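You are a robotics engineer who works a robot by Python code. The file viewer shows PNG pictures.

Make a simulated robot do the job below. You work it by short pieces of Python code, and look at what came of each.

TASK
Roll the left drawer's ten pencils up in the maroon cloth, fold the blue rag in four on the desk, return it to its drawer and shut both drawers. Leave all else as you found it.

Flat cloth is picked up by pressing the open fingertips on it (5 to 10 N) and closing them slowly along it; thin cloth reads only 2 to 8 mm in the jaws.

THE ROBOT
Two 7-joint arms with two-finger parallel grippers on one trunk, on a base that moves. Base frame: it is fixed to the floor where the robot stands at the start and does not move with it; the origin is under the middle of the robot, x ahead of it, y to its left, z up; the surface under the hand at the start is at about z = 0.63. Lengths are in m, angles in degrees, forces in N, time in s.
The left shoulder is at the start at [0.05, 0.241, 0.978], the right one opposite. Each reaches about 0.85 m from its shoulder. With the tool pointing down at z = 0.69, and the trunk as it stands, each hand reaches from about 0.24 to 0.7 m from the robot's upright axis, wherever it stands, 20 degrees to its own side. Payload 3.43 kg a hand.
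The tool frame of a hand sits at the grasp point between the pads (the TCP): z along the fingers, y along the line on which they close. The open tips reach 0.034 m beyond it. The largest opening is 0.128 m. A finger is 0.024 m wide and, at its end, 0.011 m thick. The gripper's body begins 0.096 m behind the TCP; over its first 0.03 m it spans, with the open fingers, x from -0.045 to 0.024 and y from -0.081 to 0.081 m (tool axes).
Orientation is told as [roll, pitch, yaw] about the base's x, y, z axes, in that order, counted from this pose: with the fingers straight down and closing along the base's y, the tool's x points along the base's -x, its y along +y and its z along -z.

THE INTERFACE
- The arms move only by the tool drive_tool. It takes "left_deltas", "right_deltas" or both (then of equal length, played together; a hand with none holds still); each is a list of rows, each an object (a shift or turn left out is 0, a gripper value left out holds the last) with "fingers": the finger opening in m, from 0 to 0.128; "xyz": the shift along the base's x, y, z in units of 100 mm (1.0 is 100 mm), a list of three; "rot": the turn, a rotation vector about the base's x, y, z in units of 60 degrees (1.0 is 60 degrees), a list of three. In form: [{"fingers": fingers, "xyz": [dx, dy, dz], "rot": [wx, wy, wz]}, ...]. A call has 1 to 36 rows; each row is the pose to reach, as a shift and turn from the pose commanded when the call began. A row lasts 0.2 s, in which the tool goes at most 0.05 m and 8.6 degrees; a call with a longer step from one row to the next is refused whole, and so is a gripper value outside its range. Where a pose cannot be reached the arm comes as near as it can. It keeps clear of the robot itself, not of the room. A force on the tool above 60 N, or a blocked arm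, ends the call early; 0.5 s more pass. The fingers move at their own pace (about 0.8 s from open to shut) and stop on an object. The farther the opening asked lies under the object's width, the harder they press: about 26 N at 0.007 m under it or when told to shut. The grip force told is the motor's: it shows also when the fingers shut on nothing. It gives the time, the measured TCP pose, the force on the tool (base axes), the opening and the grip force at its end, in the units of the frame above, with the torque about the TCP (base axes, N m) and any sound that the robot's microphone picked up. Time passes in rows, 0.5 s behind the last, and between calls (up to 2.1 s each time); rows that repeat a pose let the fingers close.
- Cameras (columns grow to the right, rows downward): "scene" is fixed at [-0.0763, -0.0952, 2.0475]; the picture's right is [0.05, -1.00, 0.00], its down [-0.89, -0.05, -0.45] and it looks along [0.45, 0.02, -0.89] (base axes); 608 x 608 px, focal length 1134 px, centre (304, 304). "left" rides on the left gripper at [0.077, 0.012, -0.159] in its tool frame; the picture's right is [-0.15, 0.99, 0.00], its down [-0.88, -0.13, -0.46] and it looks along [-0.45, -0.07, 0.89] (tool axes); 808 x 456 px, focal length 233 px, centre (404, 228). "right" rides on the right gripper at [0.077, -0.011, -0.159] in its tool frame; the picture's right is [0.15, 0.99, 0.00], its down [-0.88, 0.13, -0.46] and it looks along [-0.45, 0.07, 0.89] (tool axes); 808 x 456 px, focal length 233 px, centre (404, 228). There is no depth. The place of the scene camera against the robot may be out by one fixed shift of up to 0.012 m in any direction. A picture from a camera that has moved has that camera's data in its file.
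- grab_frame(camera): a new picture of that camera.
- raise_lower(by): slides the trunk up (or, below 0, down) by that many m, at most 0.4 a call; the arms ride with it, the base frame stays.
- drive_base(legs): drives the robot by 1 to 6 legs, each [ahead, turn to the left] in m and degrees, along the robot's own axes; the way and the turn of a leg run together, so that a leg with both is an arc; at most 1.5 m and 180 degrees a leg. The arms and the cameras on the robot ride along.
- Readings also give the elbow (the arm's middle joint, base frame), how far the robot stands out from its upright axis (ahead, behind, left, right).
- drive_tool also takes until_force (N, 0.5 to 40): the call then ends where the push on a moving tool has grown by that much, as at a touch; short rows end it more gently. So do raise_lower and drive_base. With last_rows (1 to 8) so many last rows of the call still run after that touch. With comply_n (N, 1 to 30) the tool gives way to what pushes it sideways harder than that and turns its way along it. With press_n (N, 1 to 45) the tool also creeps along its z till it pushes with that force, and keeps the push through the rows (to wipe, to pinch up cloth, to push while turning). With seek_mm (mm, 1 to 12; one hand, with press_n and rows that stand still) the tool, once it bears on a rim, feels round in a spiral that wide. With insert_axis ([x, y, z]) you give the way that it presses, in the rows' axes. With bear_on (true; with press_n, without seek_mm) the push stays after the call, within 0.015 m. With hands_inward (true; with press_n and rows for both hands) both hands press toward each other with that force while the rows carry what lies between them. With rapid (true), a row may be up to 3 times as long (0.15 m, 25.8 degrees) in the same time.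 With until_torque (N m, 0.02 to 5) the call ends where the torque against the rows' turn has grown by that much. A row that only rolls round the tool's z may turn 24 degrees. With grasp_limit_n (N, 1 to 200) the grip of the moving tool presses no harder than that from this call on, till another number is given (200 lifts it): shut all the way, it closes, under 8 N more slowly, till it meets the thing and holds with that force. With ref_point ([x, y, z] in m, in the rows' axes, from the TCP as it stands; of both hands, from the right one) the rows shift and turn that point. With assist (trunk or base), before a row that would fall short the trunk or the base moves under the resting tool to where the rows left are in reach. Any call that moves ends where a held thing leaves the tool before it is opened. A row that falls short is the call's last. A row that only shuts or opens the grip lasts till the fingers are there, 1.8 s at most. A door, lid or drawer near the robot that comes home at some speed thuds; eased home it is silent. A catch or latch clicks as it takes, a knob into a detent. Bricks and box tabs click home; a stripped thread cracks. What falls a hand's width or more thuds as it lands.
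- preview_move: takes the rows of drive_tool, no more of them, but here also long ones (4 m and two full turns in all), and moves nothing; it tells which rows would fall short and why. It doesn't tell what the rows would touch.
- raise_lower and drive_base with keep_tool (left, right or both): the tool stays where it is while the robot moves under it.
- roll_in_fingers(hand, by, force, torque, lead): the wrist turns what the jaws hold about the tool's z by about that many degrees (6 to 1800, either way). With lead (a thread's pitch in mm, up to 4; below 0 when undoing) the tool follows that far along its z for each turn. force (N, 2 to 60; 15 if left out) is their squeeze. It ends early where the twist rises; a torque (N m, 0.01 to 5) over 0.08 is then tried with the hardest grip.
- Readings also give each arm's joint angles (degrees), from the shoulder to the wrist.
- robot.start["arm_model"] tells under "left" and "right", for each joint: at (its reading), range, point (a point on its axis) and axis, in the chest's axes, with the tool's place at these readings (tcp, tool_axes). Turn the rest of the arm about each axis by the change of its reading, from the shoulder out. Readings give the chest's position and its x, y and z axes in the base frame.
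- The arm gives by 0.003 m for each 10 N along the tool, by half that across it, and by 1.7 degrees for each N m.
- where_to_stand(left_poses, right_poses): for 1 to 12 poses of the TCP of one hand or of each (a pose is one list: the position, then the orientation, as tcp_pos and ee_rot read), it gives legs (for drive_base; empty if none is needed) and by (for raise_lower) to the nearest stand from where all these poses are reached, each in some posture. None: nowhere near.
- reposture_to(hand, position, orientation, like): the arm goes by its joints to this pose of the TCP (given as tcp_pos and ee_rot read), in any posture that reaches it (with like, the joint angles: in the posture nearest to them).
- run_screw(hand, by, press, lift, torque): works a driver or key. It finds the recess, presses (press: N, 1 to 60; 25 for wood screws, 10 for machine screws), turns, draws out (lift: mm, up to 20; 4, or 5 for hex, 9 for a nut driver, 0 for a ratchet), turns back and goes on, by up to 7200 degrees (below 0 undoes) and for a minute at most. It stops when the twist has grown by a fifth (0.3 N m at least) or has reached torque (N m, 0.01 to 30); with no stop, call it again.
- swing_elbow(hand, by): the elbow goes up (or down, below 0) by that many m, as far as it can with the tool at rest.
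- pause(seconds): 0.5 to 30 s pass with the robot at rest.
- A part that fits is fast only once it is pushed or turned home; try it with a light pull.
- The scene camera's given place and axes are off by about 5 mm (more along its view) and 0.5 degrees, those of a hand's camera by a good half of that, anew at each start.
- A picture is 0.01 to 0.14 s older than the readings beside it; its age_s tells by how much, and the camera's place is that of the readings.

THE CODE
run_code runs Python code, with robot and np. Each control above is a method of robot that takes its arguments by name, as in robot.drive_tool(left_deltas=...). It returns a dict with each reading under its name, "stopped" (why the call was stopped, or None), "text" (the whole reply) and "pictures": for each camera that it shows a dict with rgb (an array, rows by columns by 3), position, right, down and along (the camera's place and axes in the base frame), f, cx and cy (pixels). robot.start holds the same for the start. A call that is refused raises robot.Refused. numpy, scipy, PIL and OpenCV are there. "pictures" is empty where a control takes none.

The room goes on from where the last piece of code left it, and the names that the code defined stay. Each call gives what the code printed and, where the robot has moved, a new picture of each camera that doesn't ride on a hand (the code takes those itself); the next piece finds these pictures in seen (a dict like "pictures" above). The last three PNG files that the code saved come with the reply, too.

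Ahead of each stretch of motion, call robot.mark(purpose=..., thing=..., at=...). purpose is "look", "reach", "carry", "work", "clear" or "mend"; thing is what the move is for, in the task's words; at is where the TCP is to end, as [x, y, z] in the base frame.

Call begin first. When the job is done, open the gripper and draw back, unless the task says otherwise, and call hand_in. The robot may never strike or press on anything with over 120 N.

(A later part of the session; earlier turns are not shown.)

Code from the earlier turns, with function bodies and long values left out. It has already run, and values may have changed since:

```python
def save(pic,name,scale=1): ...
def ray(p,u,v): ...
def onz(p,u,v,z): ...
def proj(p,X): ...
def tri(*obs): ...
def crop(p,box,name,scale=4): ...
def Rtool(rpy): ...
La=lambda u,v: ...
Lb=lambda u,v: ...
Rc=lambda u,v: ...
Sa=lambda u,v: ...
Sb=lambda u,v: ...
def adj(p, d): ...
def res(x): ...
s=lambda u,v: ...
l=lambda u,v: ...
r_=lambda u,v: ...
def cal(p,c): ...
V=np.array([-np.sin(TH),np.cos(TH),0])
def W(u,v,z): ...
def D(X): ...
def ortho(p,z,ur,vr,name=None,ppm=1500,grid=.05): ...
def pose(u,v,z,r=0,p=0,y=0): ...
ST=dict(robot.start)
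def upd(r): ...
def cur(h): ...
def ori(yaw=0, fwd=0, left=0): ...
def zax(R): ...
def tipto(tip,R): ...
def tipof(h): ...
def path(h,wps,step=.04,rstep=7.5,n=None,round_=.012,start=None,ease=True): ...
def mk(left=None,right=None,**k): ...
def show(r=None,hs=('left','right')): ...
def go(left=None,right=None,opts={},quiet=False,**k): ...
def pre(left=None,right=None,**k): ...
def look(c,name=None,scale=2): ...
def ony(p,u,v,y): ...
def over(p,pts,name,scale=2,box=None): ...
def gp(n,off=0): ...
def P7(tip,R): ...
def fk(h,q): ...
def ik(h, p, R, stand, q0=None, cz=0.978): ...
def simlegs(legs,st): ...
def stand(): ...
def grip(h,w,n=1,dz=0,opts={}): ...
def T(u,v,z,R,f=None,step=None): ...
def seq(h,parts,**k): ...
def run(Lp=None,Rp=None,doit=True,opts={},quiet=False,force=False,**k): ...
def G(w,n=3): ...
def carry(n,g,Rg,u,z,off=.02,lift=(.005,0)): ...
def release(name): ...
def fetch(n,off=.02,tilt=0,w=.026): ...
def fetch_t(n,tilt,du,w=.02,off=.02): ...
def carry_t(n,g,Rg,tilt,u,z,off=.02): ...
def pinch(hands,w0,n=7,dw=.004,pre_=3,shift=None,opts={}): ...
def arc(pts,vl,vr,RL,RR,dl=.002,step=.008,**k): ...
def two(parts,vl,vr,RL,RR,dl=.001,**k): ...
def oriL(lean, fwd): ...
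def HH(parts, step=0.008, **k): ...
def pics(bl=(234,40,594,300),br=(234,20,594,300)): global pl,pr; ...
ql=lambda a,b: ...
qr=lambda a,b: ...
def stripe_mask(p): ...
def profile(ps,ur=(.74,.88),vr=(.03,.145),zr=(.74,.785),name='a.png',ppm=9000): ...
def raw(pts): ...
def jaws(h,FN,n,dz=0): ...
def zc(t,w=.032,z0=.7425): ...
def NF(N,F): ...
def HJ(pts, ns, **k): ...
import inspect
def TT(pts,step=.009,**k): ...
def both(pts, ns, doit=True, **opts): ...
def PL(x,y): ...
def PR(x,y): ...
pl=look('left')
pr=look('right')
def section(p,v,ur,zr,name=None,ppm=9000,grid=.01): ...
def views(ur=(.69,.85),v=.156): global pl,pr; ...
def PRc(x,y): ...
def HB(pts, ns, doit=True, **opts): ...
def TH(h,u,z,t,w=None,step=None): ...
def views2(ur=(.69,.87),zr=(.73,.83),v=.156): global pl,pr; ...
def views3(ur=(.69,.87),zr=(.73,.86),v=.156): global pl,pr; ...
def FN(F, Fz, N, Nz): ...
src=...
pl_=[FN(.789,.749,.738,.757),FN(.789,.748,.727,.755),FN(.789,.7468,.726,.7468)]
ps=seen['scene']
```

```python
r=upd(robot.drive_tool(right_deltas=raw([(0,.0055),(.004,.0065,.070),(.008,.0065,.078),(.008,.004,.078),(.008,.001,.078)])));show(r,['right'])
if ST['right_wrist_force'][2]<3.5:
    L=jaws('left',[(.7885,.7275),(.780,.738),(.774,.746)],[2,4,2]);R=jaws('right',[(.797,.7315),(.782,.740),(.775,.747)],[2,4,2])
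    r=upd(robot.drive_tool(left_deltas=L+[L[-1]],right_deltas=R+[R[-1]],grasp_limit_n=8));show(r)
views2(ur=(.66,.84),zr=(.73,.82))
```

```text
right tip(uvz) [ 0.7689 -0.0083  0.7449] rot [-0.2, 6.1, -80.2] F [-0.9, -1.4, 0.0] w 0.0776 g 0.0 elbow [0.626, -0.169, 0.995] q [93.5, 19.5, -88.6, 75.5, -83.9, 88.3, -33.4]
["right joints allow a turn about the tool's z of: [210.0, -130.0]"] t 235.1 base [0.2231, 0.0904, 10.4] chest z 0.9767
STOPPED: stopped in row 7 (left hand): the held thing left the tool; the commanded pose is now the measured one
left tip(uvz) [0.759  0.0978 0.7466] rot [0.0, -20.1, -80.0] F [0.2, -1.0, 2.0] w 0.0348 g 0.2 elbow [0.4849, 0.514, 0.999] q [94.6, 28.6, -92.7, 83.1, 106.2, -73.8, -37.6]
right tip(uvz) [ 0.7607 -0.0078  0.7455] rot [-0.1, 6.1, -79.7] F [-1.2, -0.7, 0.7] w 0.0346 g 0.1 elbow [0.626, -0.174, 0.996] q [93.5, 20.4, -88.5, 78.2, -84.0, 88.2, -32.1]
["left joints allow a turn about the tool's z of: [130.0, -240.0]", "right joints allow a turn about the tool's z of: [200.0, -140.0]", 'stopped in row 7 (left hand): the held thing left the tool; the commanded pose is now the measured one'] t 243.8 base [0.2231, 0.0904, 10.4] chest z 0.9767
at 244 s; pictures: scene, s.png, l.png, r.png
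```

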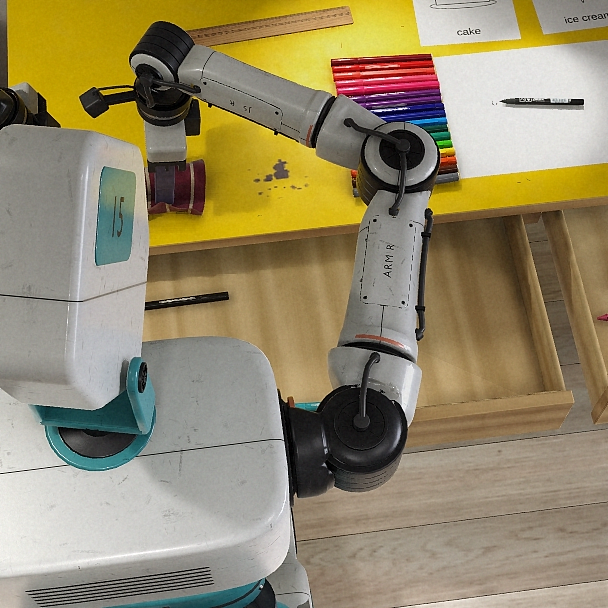

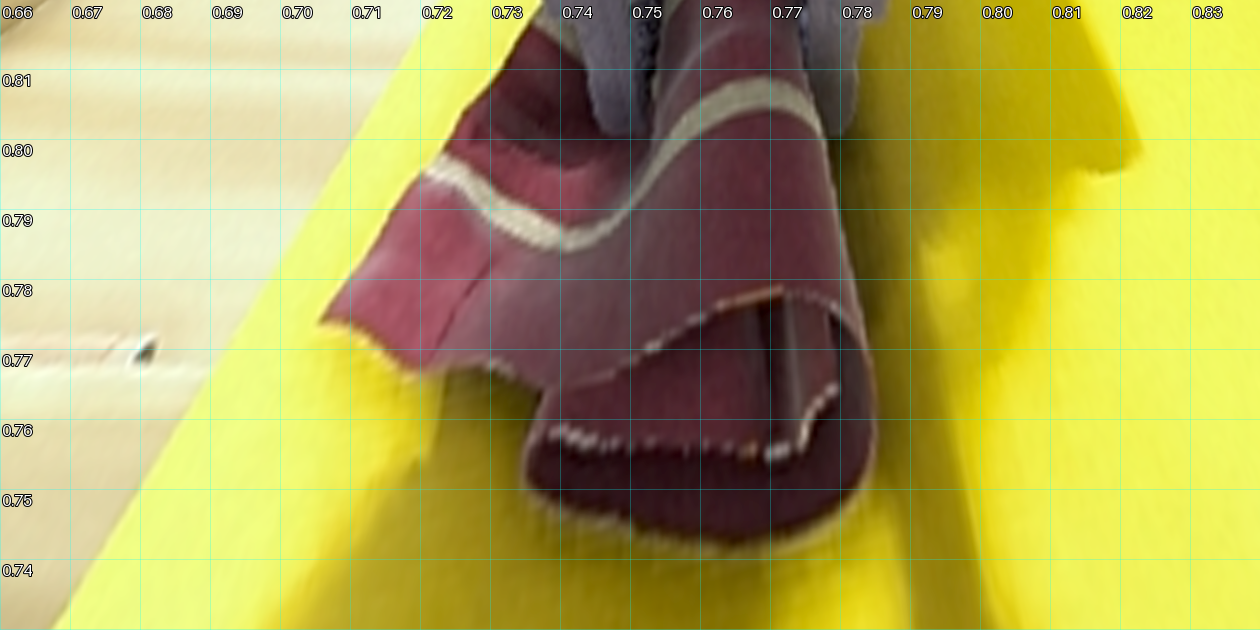

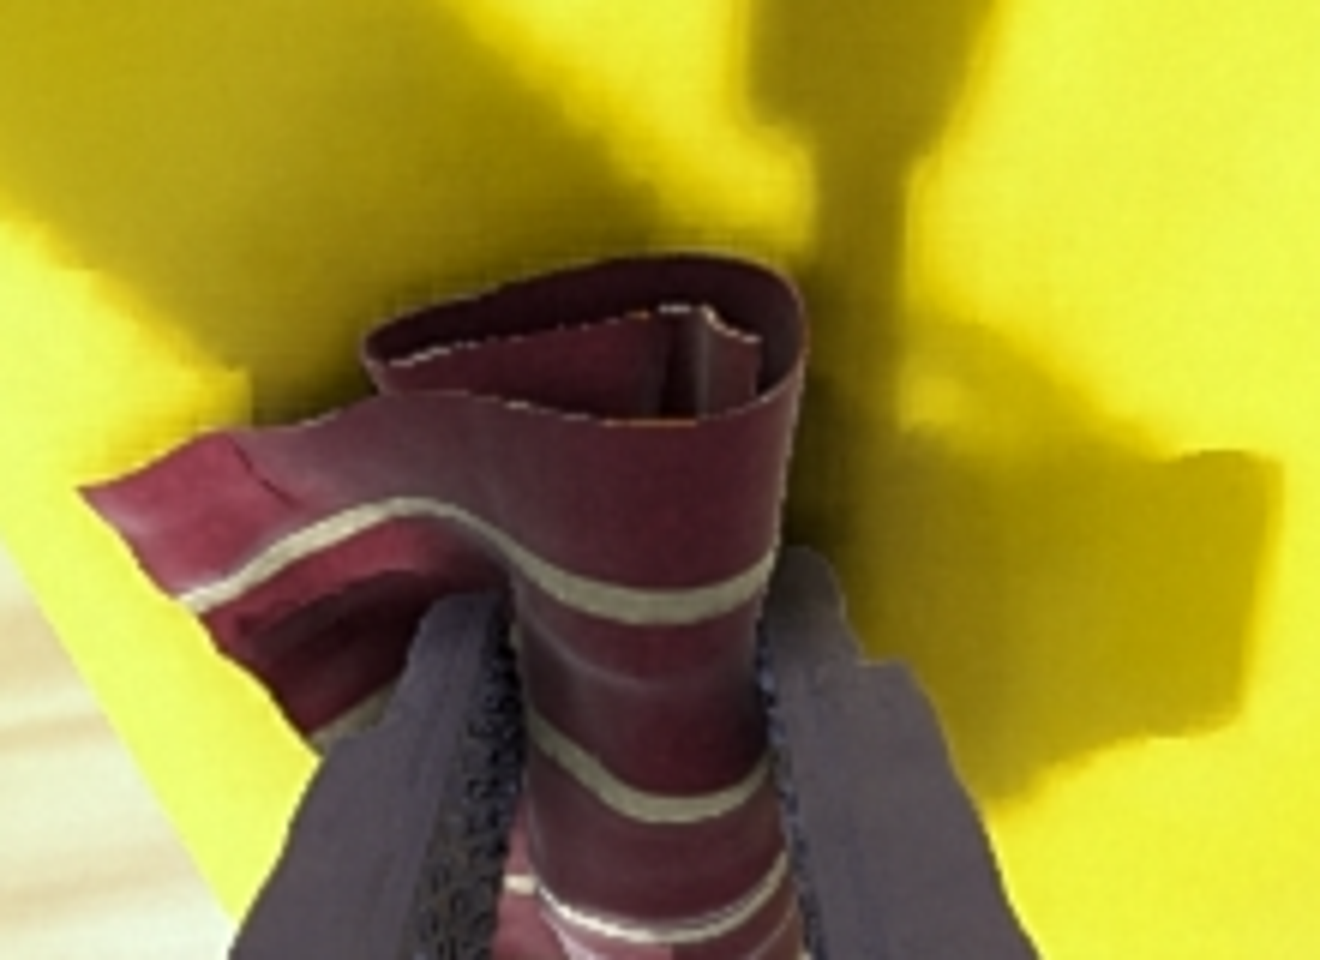

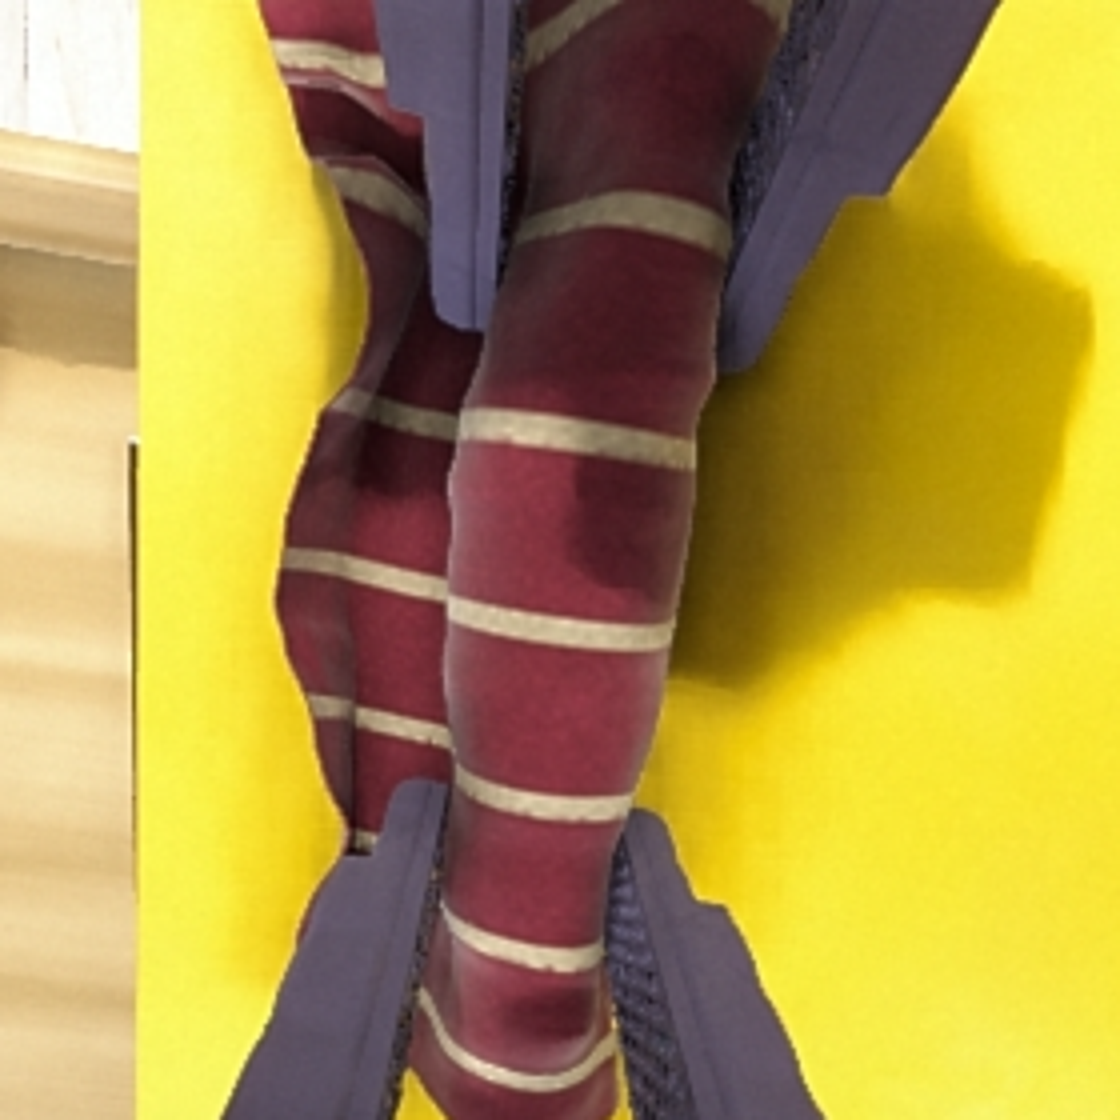

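```python
rows=[{'xyz':[0,0,0],'fingers':0.018}]*2
r=upd(robot.drive_tool(left_deltas=rows,right_deltas=rows,grasp_limit_n=9));show(r)
views2(ur=(.66,.84),zr=(.73,.82))
```

```text
left tip(uvz) [0.7591 0.0978 0.7472] rot [0.0, -20.2, -80.0] F [0.6, -0.2, 2.0] w 0.0198 g 5.7 elbow [0.485, 0.514, 0.998] q [94.6, 28.6, -92.6, 83.0, 106.3, -73.9, -37.6]
right tip(uvz) [ 0.7603 -0.0079  0.7469] rot [-0.3, 6.2, -79.5] F [-3.0, -0.5, 3.4] w 0.0204 g 7.5 elbow [0.626, -0.174, 0.996] q [93.6, 20.4, -88.4, 77.8, -83.7, 88.4, -32.7]
["left joints allow a turn about the tool's z of: [130.0, -240.0]", "right joints allow a turn about the tool's z of: [200.0, -140.0]"] t 245.9 base [0.2232, 0.0905, 10.4] chest z 0.9768
at 247 s; pictures: scene, s.png, l.png, r.png
```

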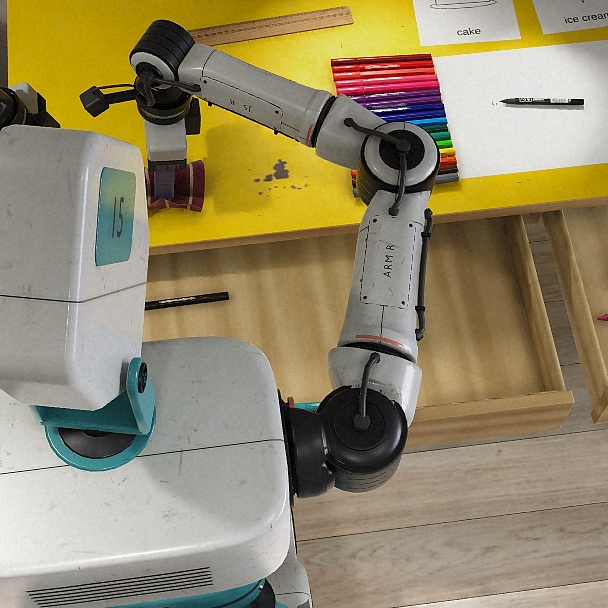

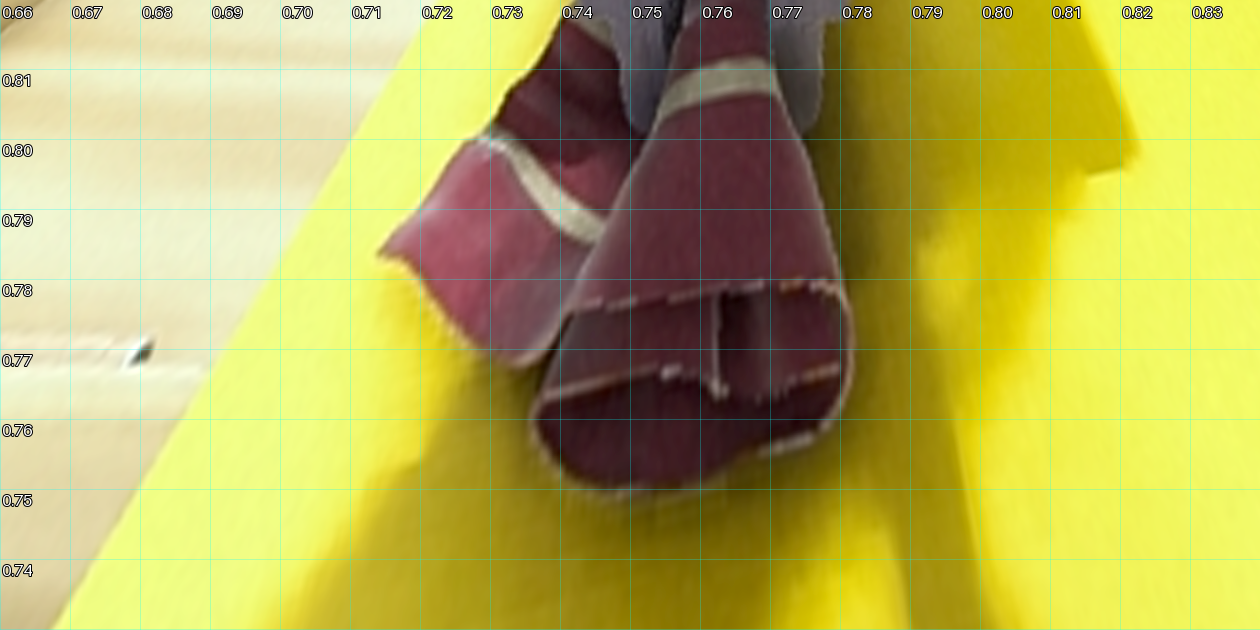

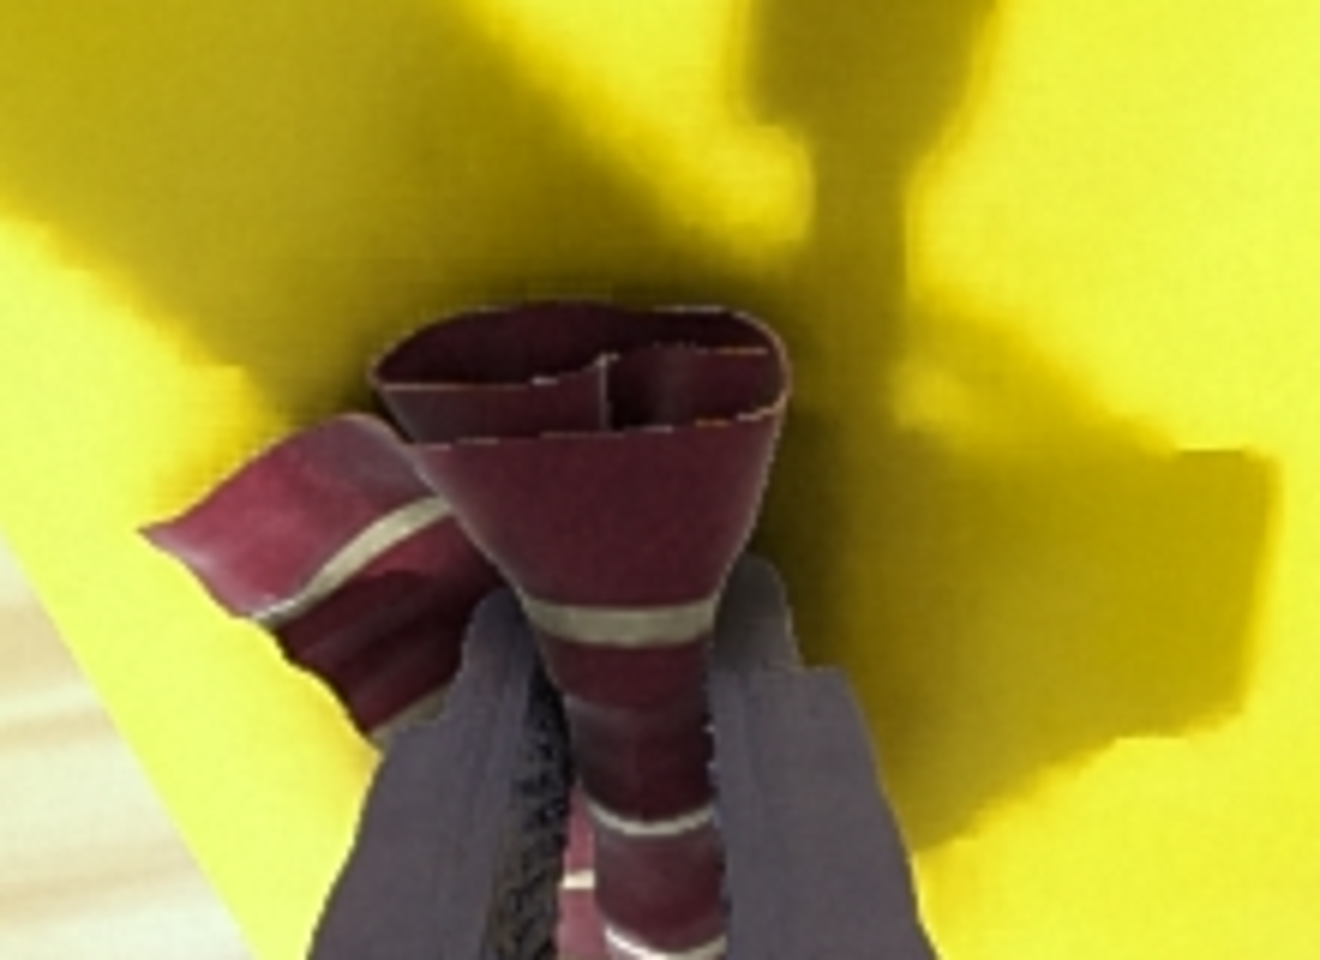

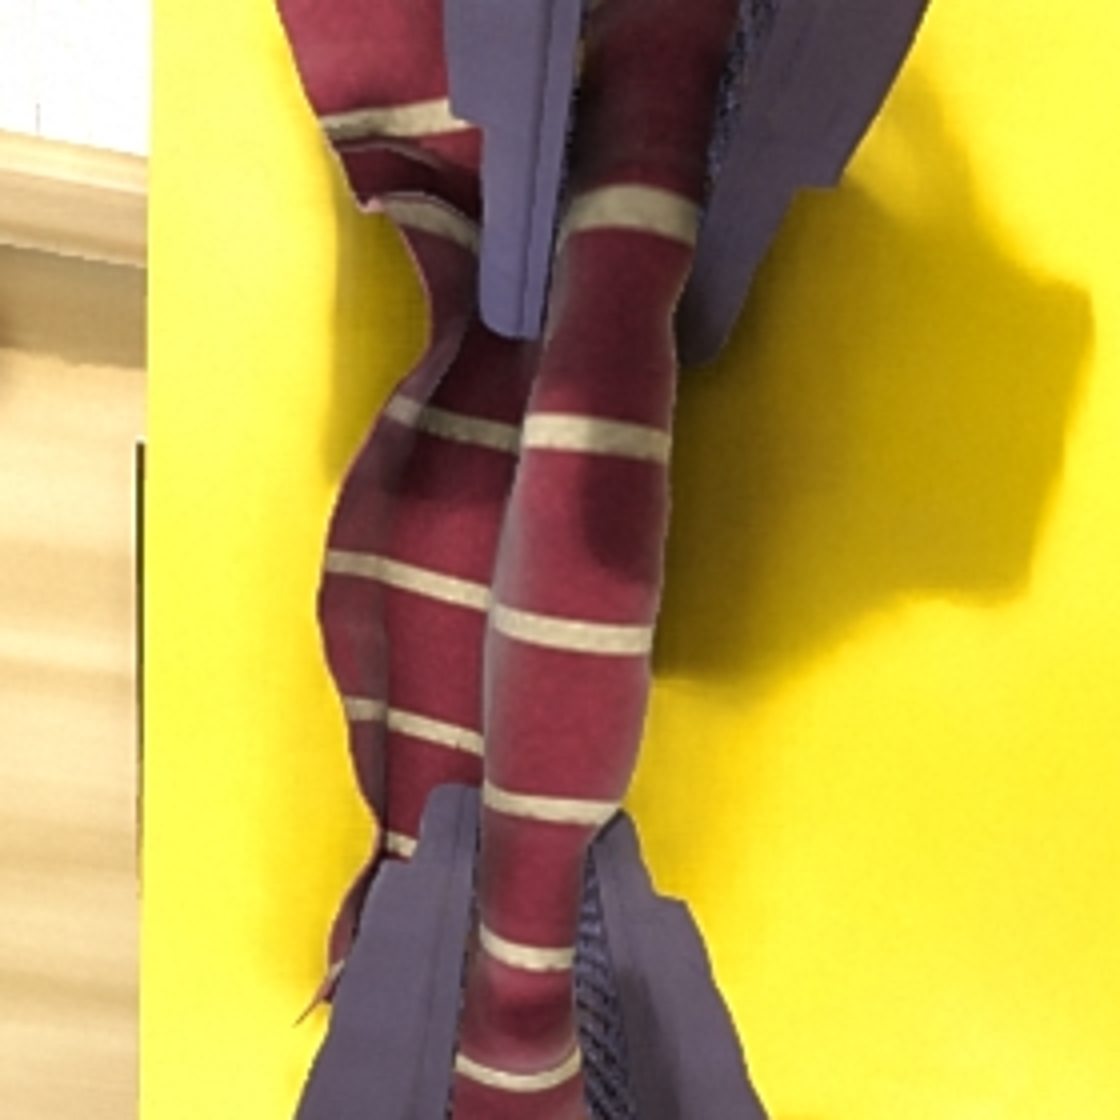

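```python
CF={'left':(.098,-20,0.),'right':(-.008,6,.001)};DZ={'left':0.,'right':0.}
robot.mark(purpose='work',thing='maroon cloth roll',at=[float(x) for x in TH('right',.86,.782,62)[0]])
HB([(.762,.757,3),(.785,.775,22),(.86,.782,62)],[2,3,6])
views2(ur=(.76,.94),zr=(.73,.83))
```

```text
STOPPED: stopped in row 6 (right hand): the held thing left the tool; the commanded pose is now the measured one
left tip(uvz) [0.7924 0.0982 0.7749] rot [27.1, -17.7, -88.9] F [-1.1, 2.3, -0.3] w 0.0184 g 2.5 elbow [0.458, 0.545, 1.016] q [99.2, 35.9, -96.5, 103.6, 80.6, -59.2, -22.8]
right tip(uvz) [ 0.7936 -0.0077  0.7747] rot [26.1, 5.3, -77.5] F [-2.3, -0.2, 0.1] w 0.018 g 0.7 elbow [0.617, -0.213, 1.013] q [97.5, 27.6, -92.0, 100.9, -106.7, 77.3, -15.3]
["left joints allow a turn about the tool's z of: [150.0, -200.0]", "right joints allow a turn about the tool's z of: [210.0, -160.0]", 'stopped in row 6 (right hand): the held thing left the tool; the commanded pose is now the measured one'] t 248.3 base [0.2231, 0.0904, 10.4] chest z 0.9766
at 249 s; pictures: scene, s.png, l.png, r.png
```

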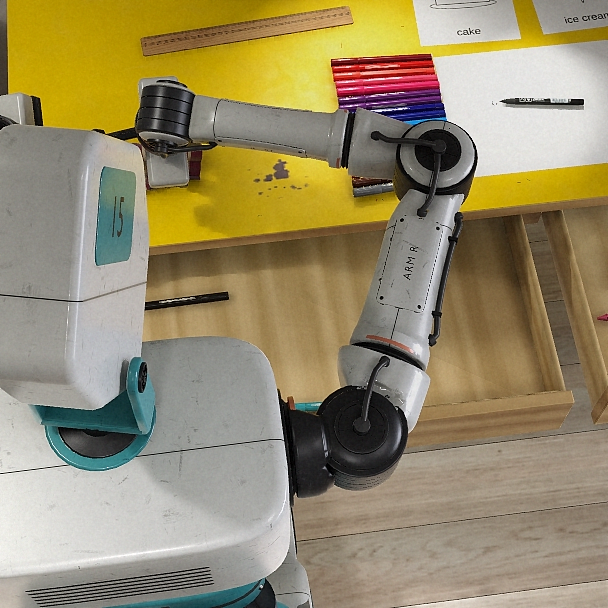

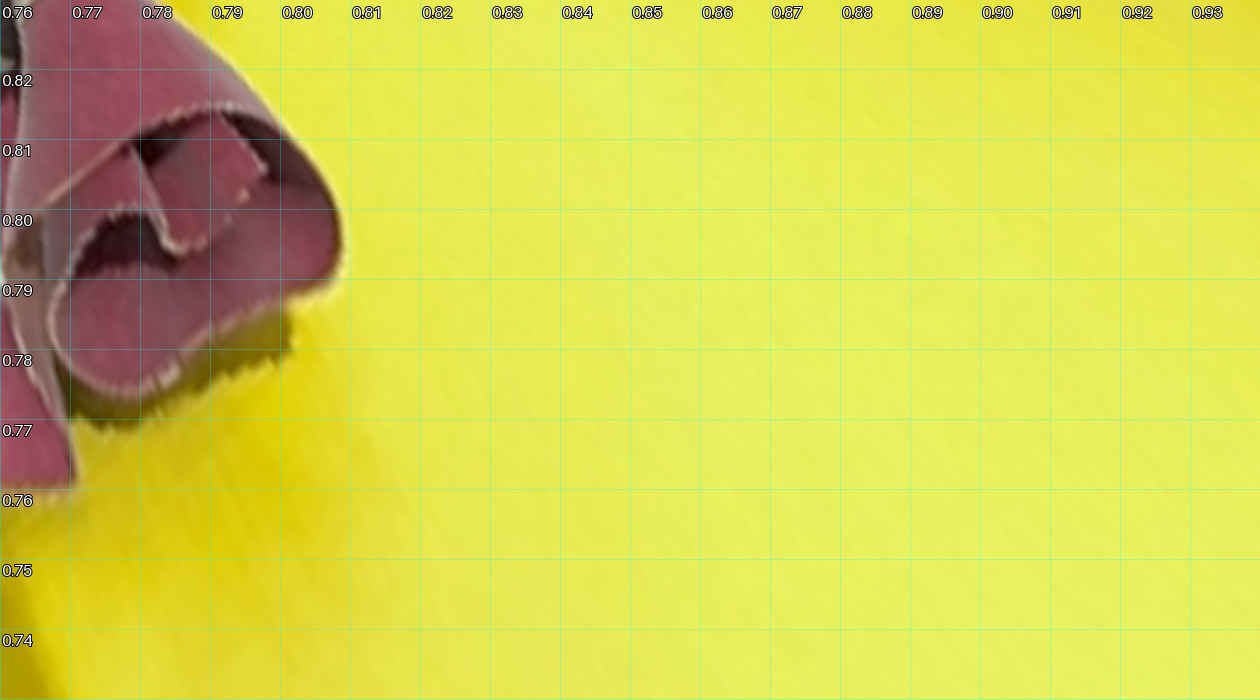

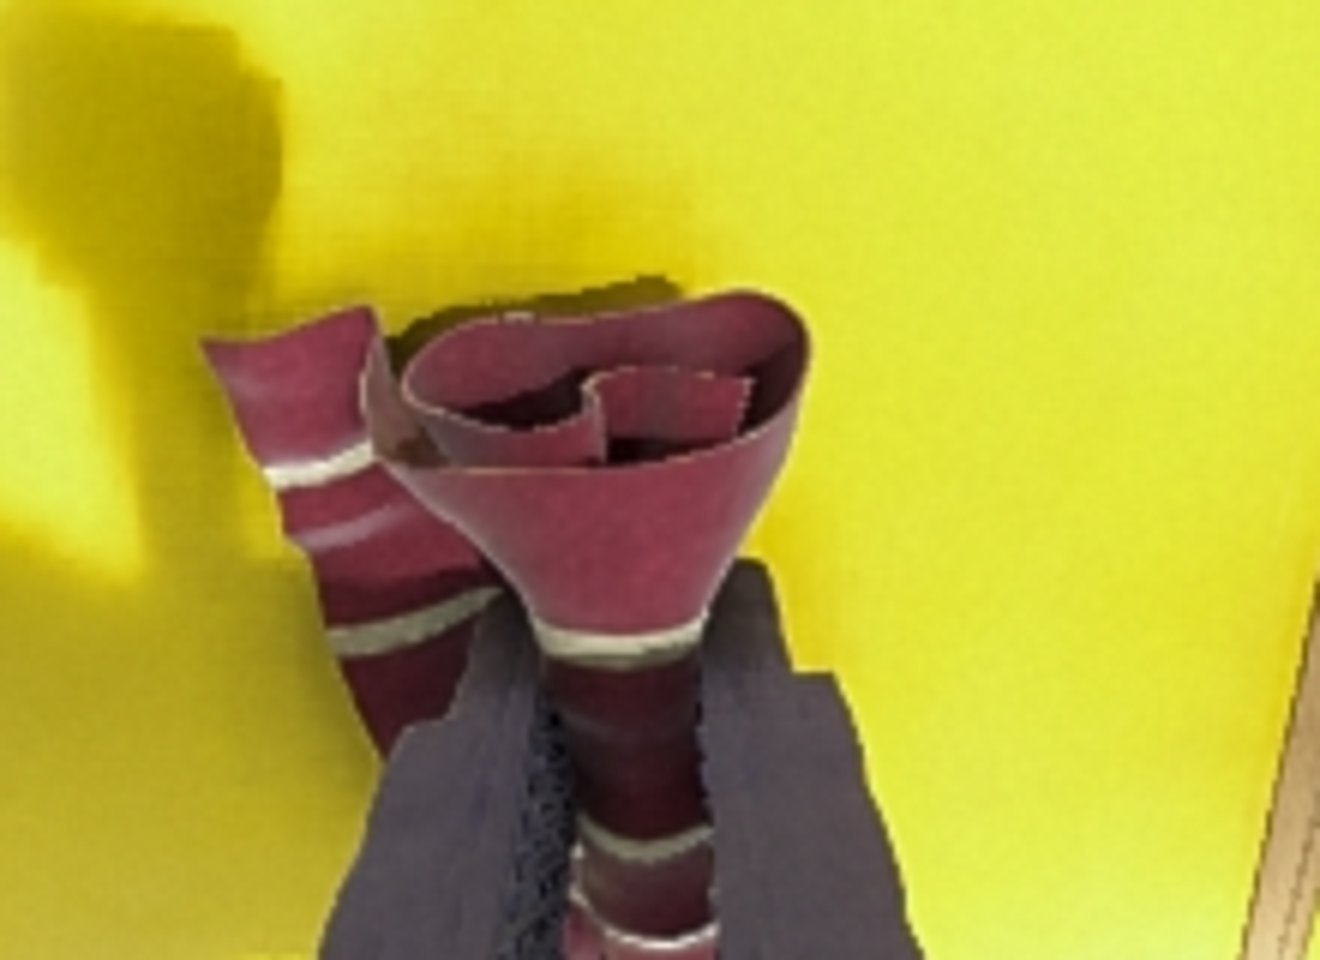

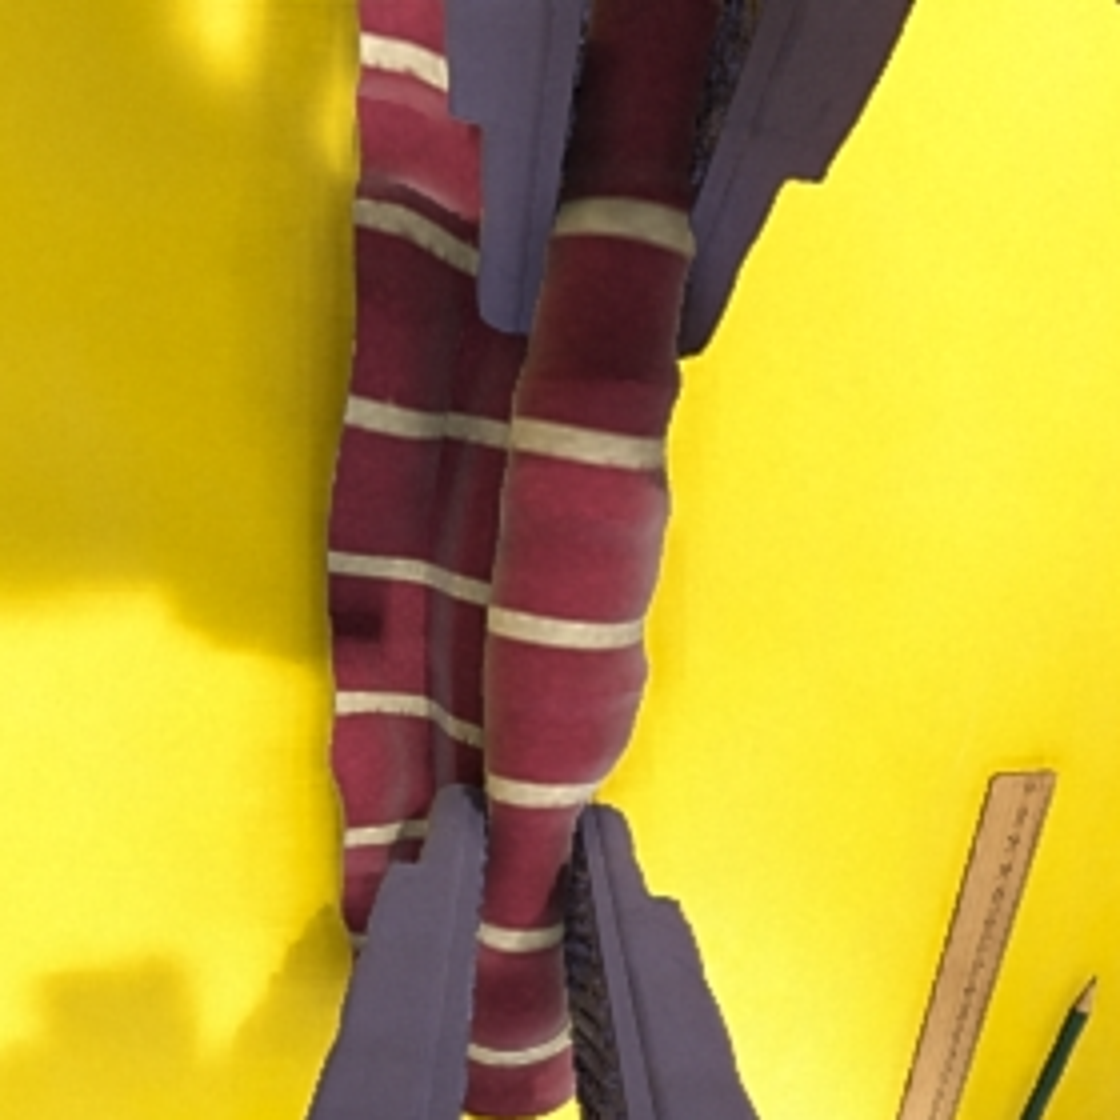

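```python
robot.mark(purpose='work',thing='maroon cloth roll',at=[float(x) for x in TH('right',.775,.795,68)[0]])
ST['left_width']=ST['right_width']=.012
HB([(.790,.781,32,.012),(.775,.795,68,.012)],[2,6],grasp_limit_n=9)
views2(ur=(.68,.86),zr=(.73,.84))
```

```text
left tip(uvz) [0.7747 0.0979 0.7947] rot [68.9, -7.6, -98.6] F [-0.9, 2.1, 1.2] w 0.0154 g 7.5 elbow [0.436, 0.569, 0.951] q [84.8, 42.1, -104.4, 131.8, 3.4, -67.6, 11.3]
right tip(uvz) [ 0.7759 -0.0081  0.7948] rot [68.2, 2.2, -74.4] F [-1.4, 0.2, 0.6] w 0.0116 g 0.3 elbow [0.619, -0.196, 1.03] q [102.2, 24.0, -119.9, 129.6, -164.3, 87.3, 29.6]
["left joints allow a turn about the tool's z of: [230.0, -250.0]", "right joints allow a turn about the tool's z of: [140.0, -240.0]"] t 251.7 base [0.2231, 0.0904, 10.4] chest z 0.9782
at 252 s; pictures: scene, s.png, l.png, r.png
```

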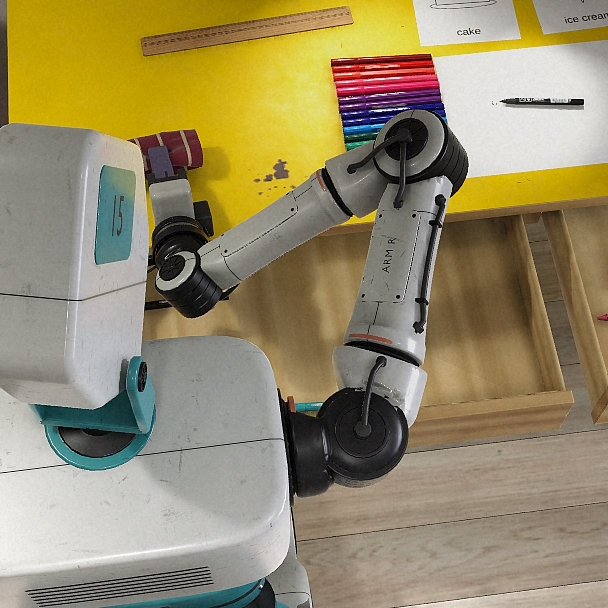

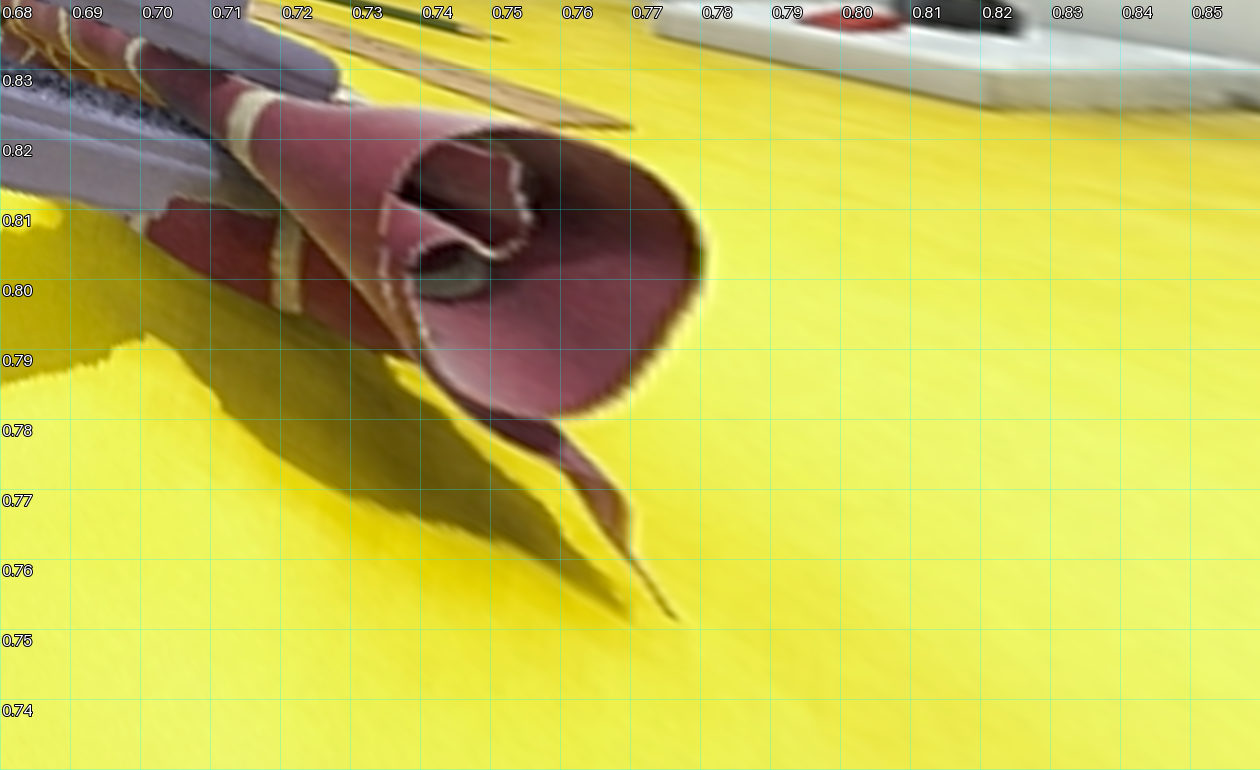

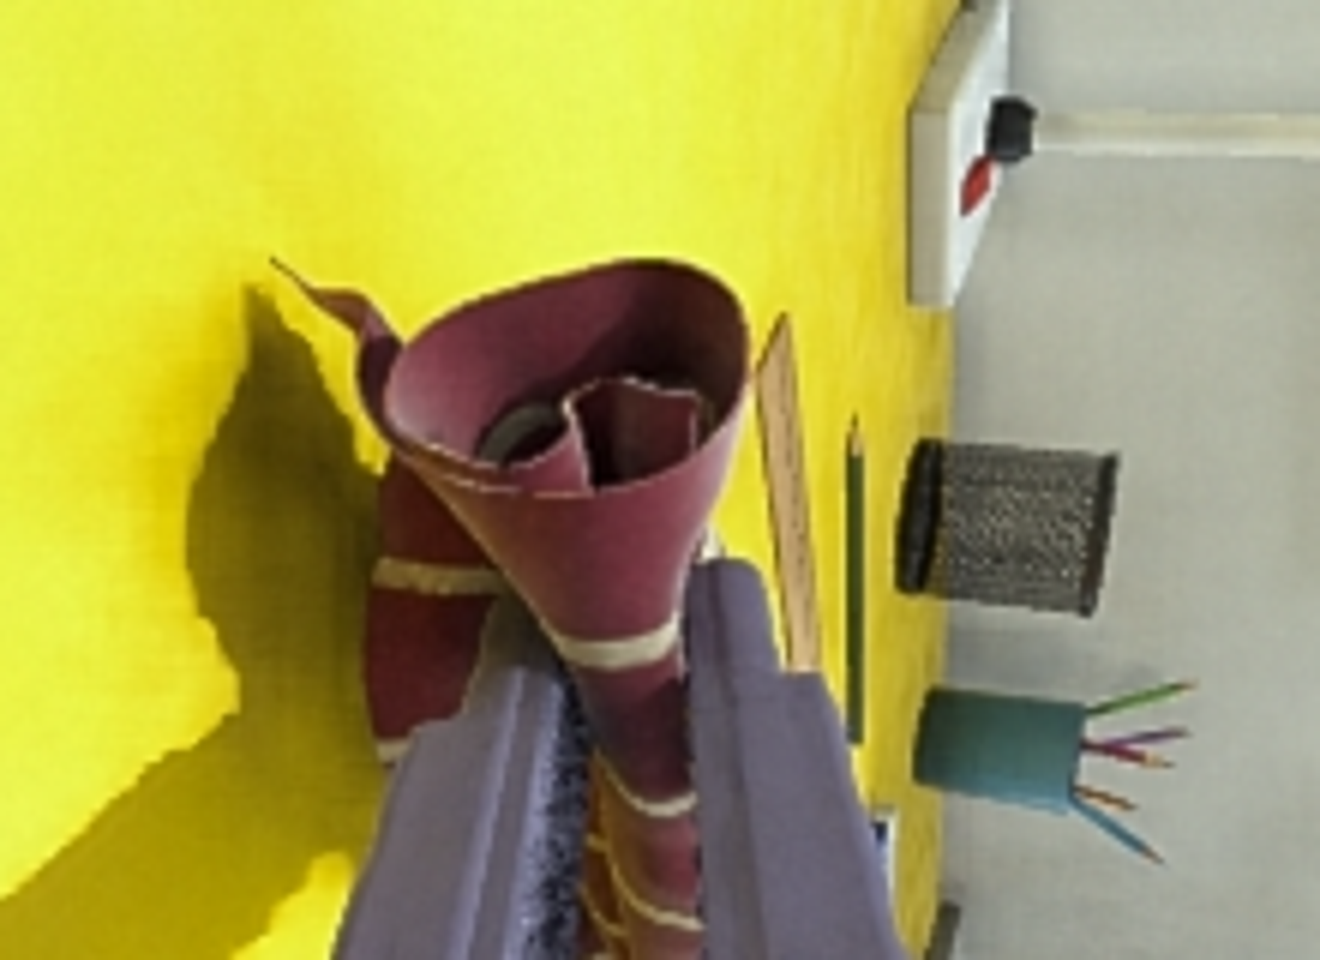

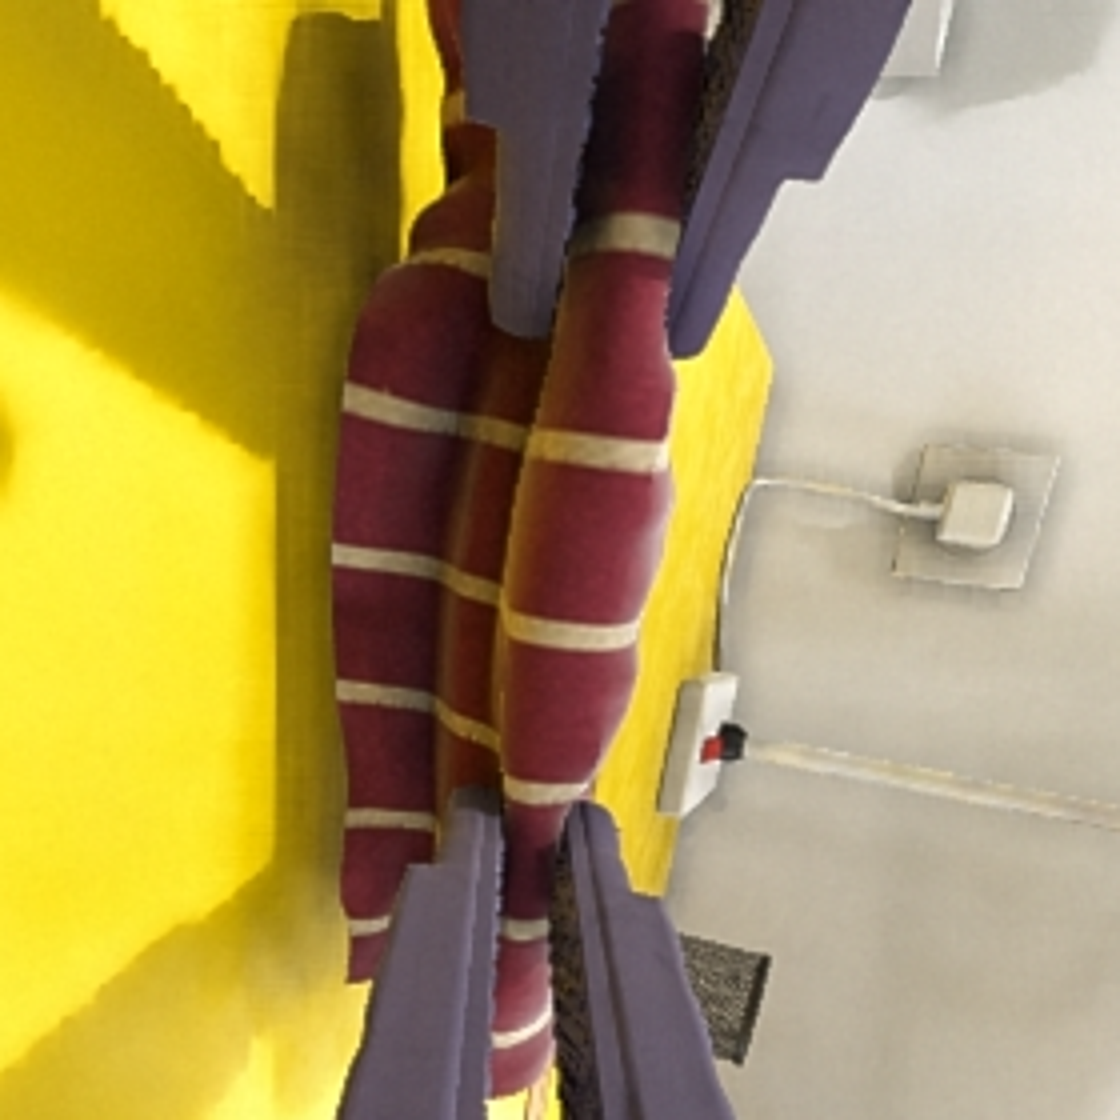

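```python
Lp_=[(375,572),(380,750)];Rp_=[(445,100),(400,265),(345,395),(332,555),(338,690),(345,820),(350,930)]
for a in Lp_:
    for b in Rp_:
        X,e=tri((pl,294+a[0]/6,100+a[1]/6),(pr,274+b[0]/4,b[1]/4))
        print(a,b,D(X).round(4),e)
def onv(p,x,y,v):
    o,d=ray(p,x,y);t=(v-o@V)/(d@V);return D(o+t*d).round(4)
print(D(pl['position']),D(pr['position']))
for nm,pts in (('edge',[(338,690,.011),(345,820,-.019),(350,930,-.048)]),('crease',[(438,703,.011),(437,822,-.019)])):
    for x,y,v in pts: print(nm,v,onv(pr,274+x/4,y/4,v))
crop(pl,(300,130,440,290),'l2.png',8)
ps=seen['scene'];crop(ps,(125,110,235,220),'sc.png',9)
```

```text
(375, 572) (445, 100) [0.7594 0.1201 0.766 ] [0.0015, 0.0015]
(375, 572) (400, 265) [0.7791 0.1015 0.7494] [0.0011, 0.0011]
(375, 572) (345, 395) [0.8008 0.0803 0.7285] [0.0014, 0.0014]
(375, 572) (332, 555) [0.8396 0.0448 0.7005] [0.0015, 0.0015]
(375, 572) (338, 690) [ 8.893e-01 -6.000e-04  6.682e-01] [0.0083, 0.0083]
(375, 572) (345, 820) [ 0.9607 -0.069   0.6225] [0.0195, 0.0195]
(375, 572) (350, 930) [ 1.0388 -0.1515  0.5729] [0.0355, 0.0355]
(380, 750) (445, 100) [0.7364 0.1112 0.777 ] [0.0025, 0.0025]
(380, 750) (400, 265) [0.7499 0.0941 0.7644] [0.0023, 0.0023]
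(380, 750) (345, 395) [0.7642 0.0754 0.7489] [0.0004, 0.0004]
(380, 750) (332, 555) [0.7886 0.0463 0.7303] [0.003, 0.003]
(380, 750) (338, 690) [0.8175 0.0118 0.711 ] [0.0085, 0.0085]
(380, 750) (345, 820) [ 0.8552 -0.0352  0.6861] [0.0166, 0.0166]
(380, 750) (350, 930) [ 0.8954 -0.0892  0.6596] [0.0267, 0.0267]
[0.6354447  0.23594057 0.86542472] [0.58834008 0.05000807 0.85782664]
edge 0.011 [0.814  0.011  0.7227]
edge -0.019 [ 0.7969 -0.019   0.7378]
edge -0.048 [ 0.7943 -0.048   0.7434]
crease 0.011 [0.826  0.011  0.7472]
crease -0.019 [ 0.8149 -0.019   0.756 ]
at 252 s; pictures: l2.png, sc.png
```

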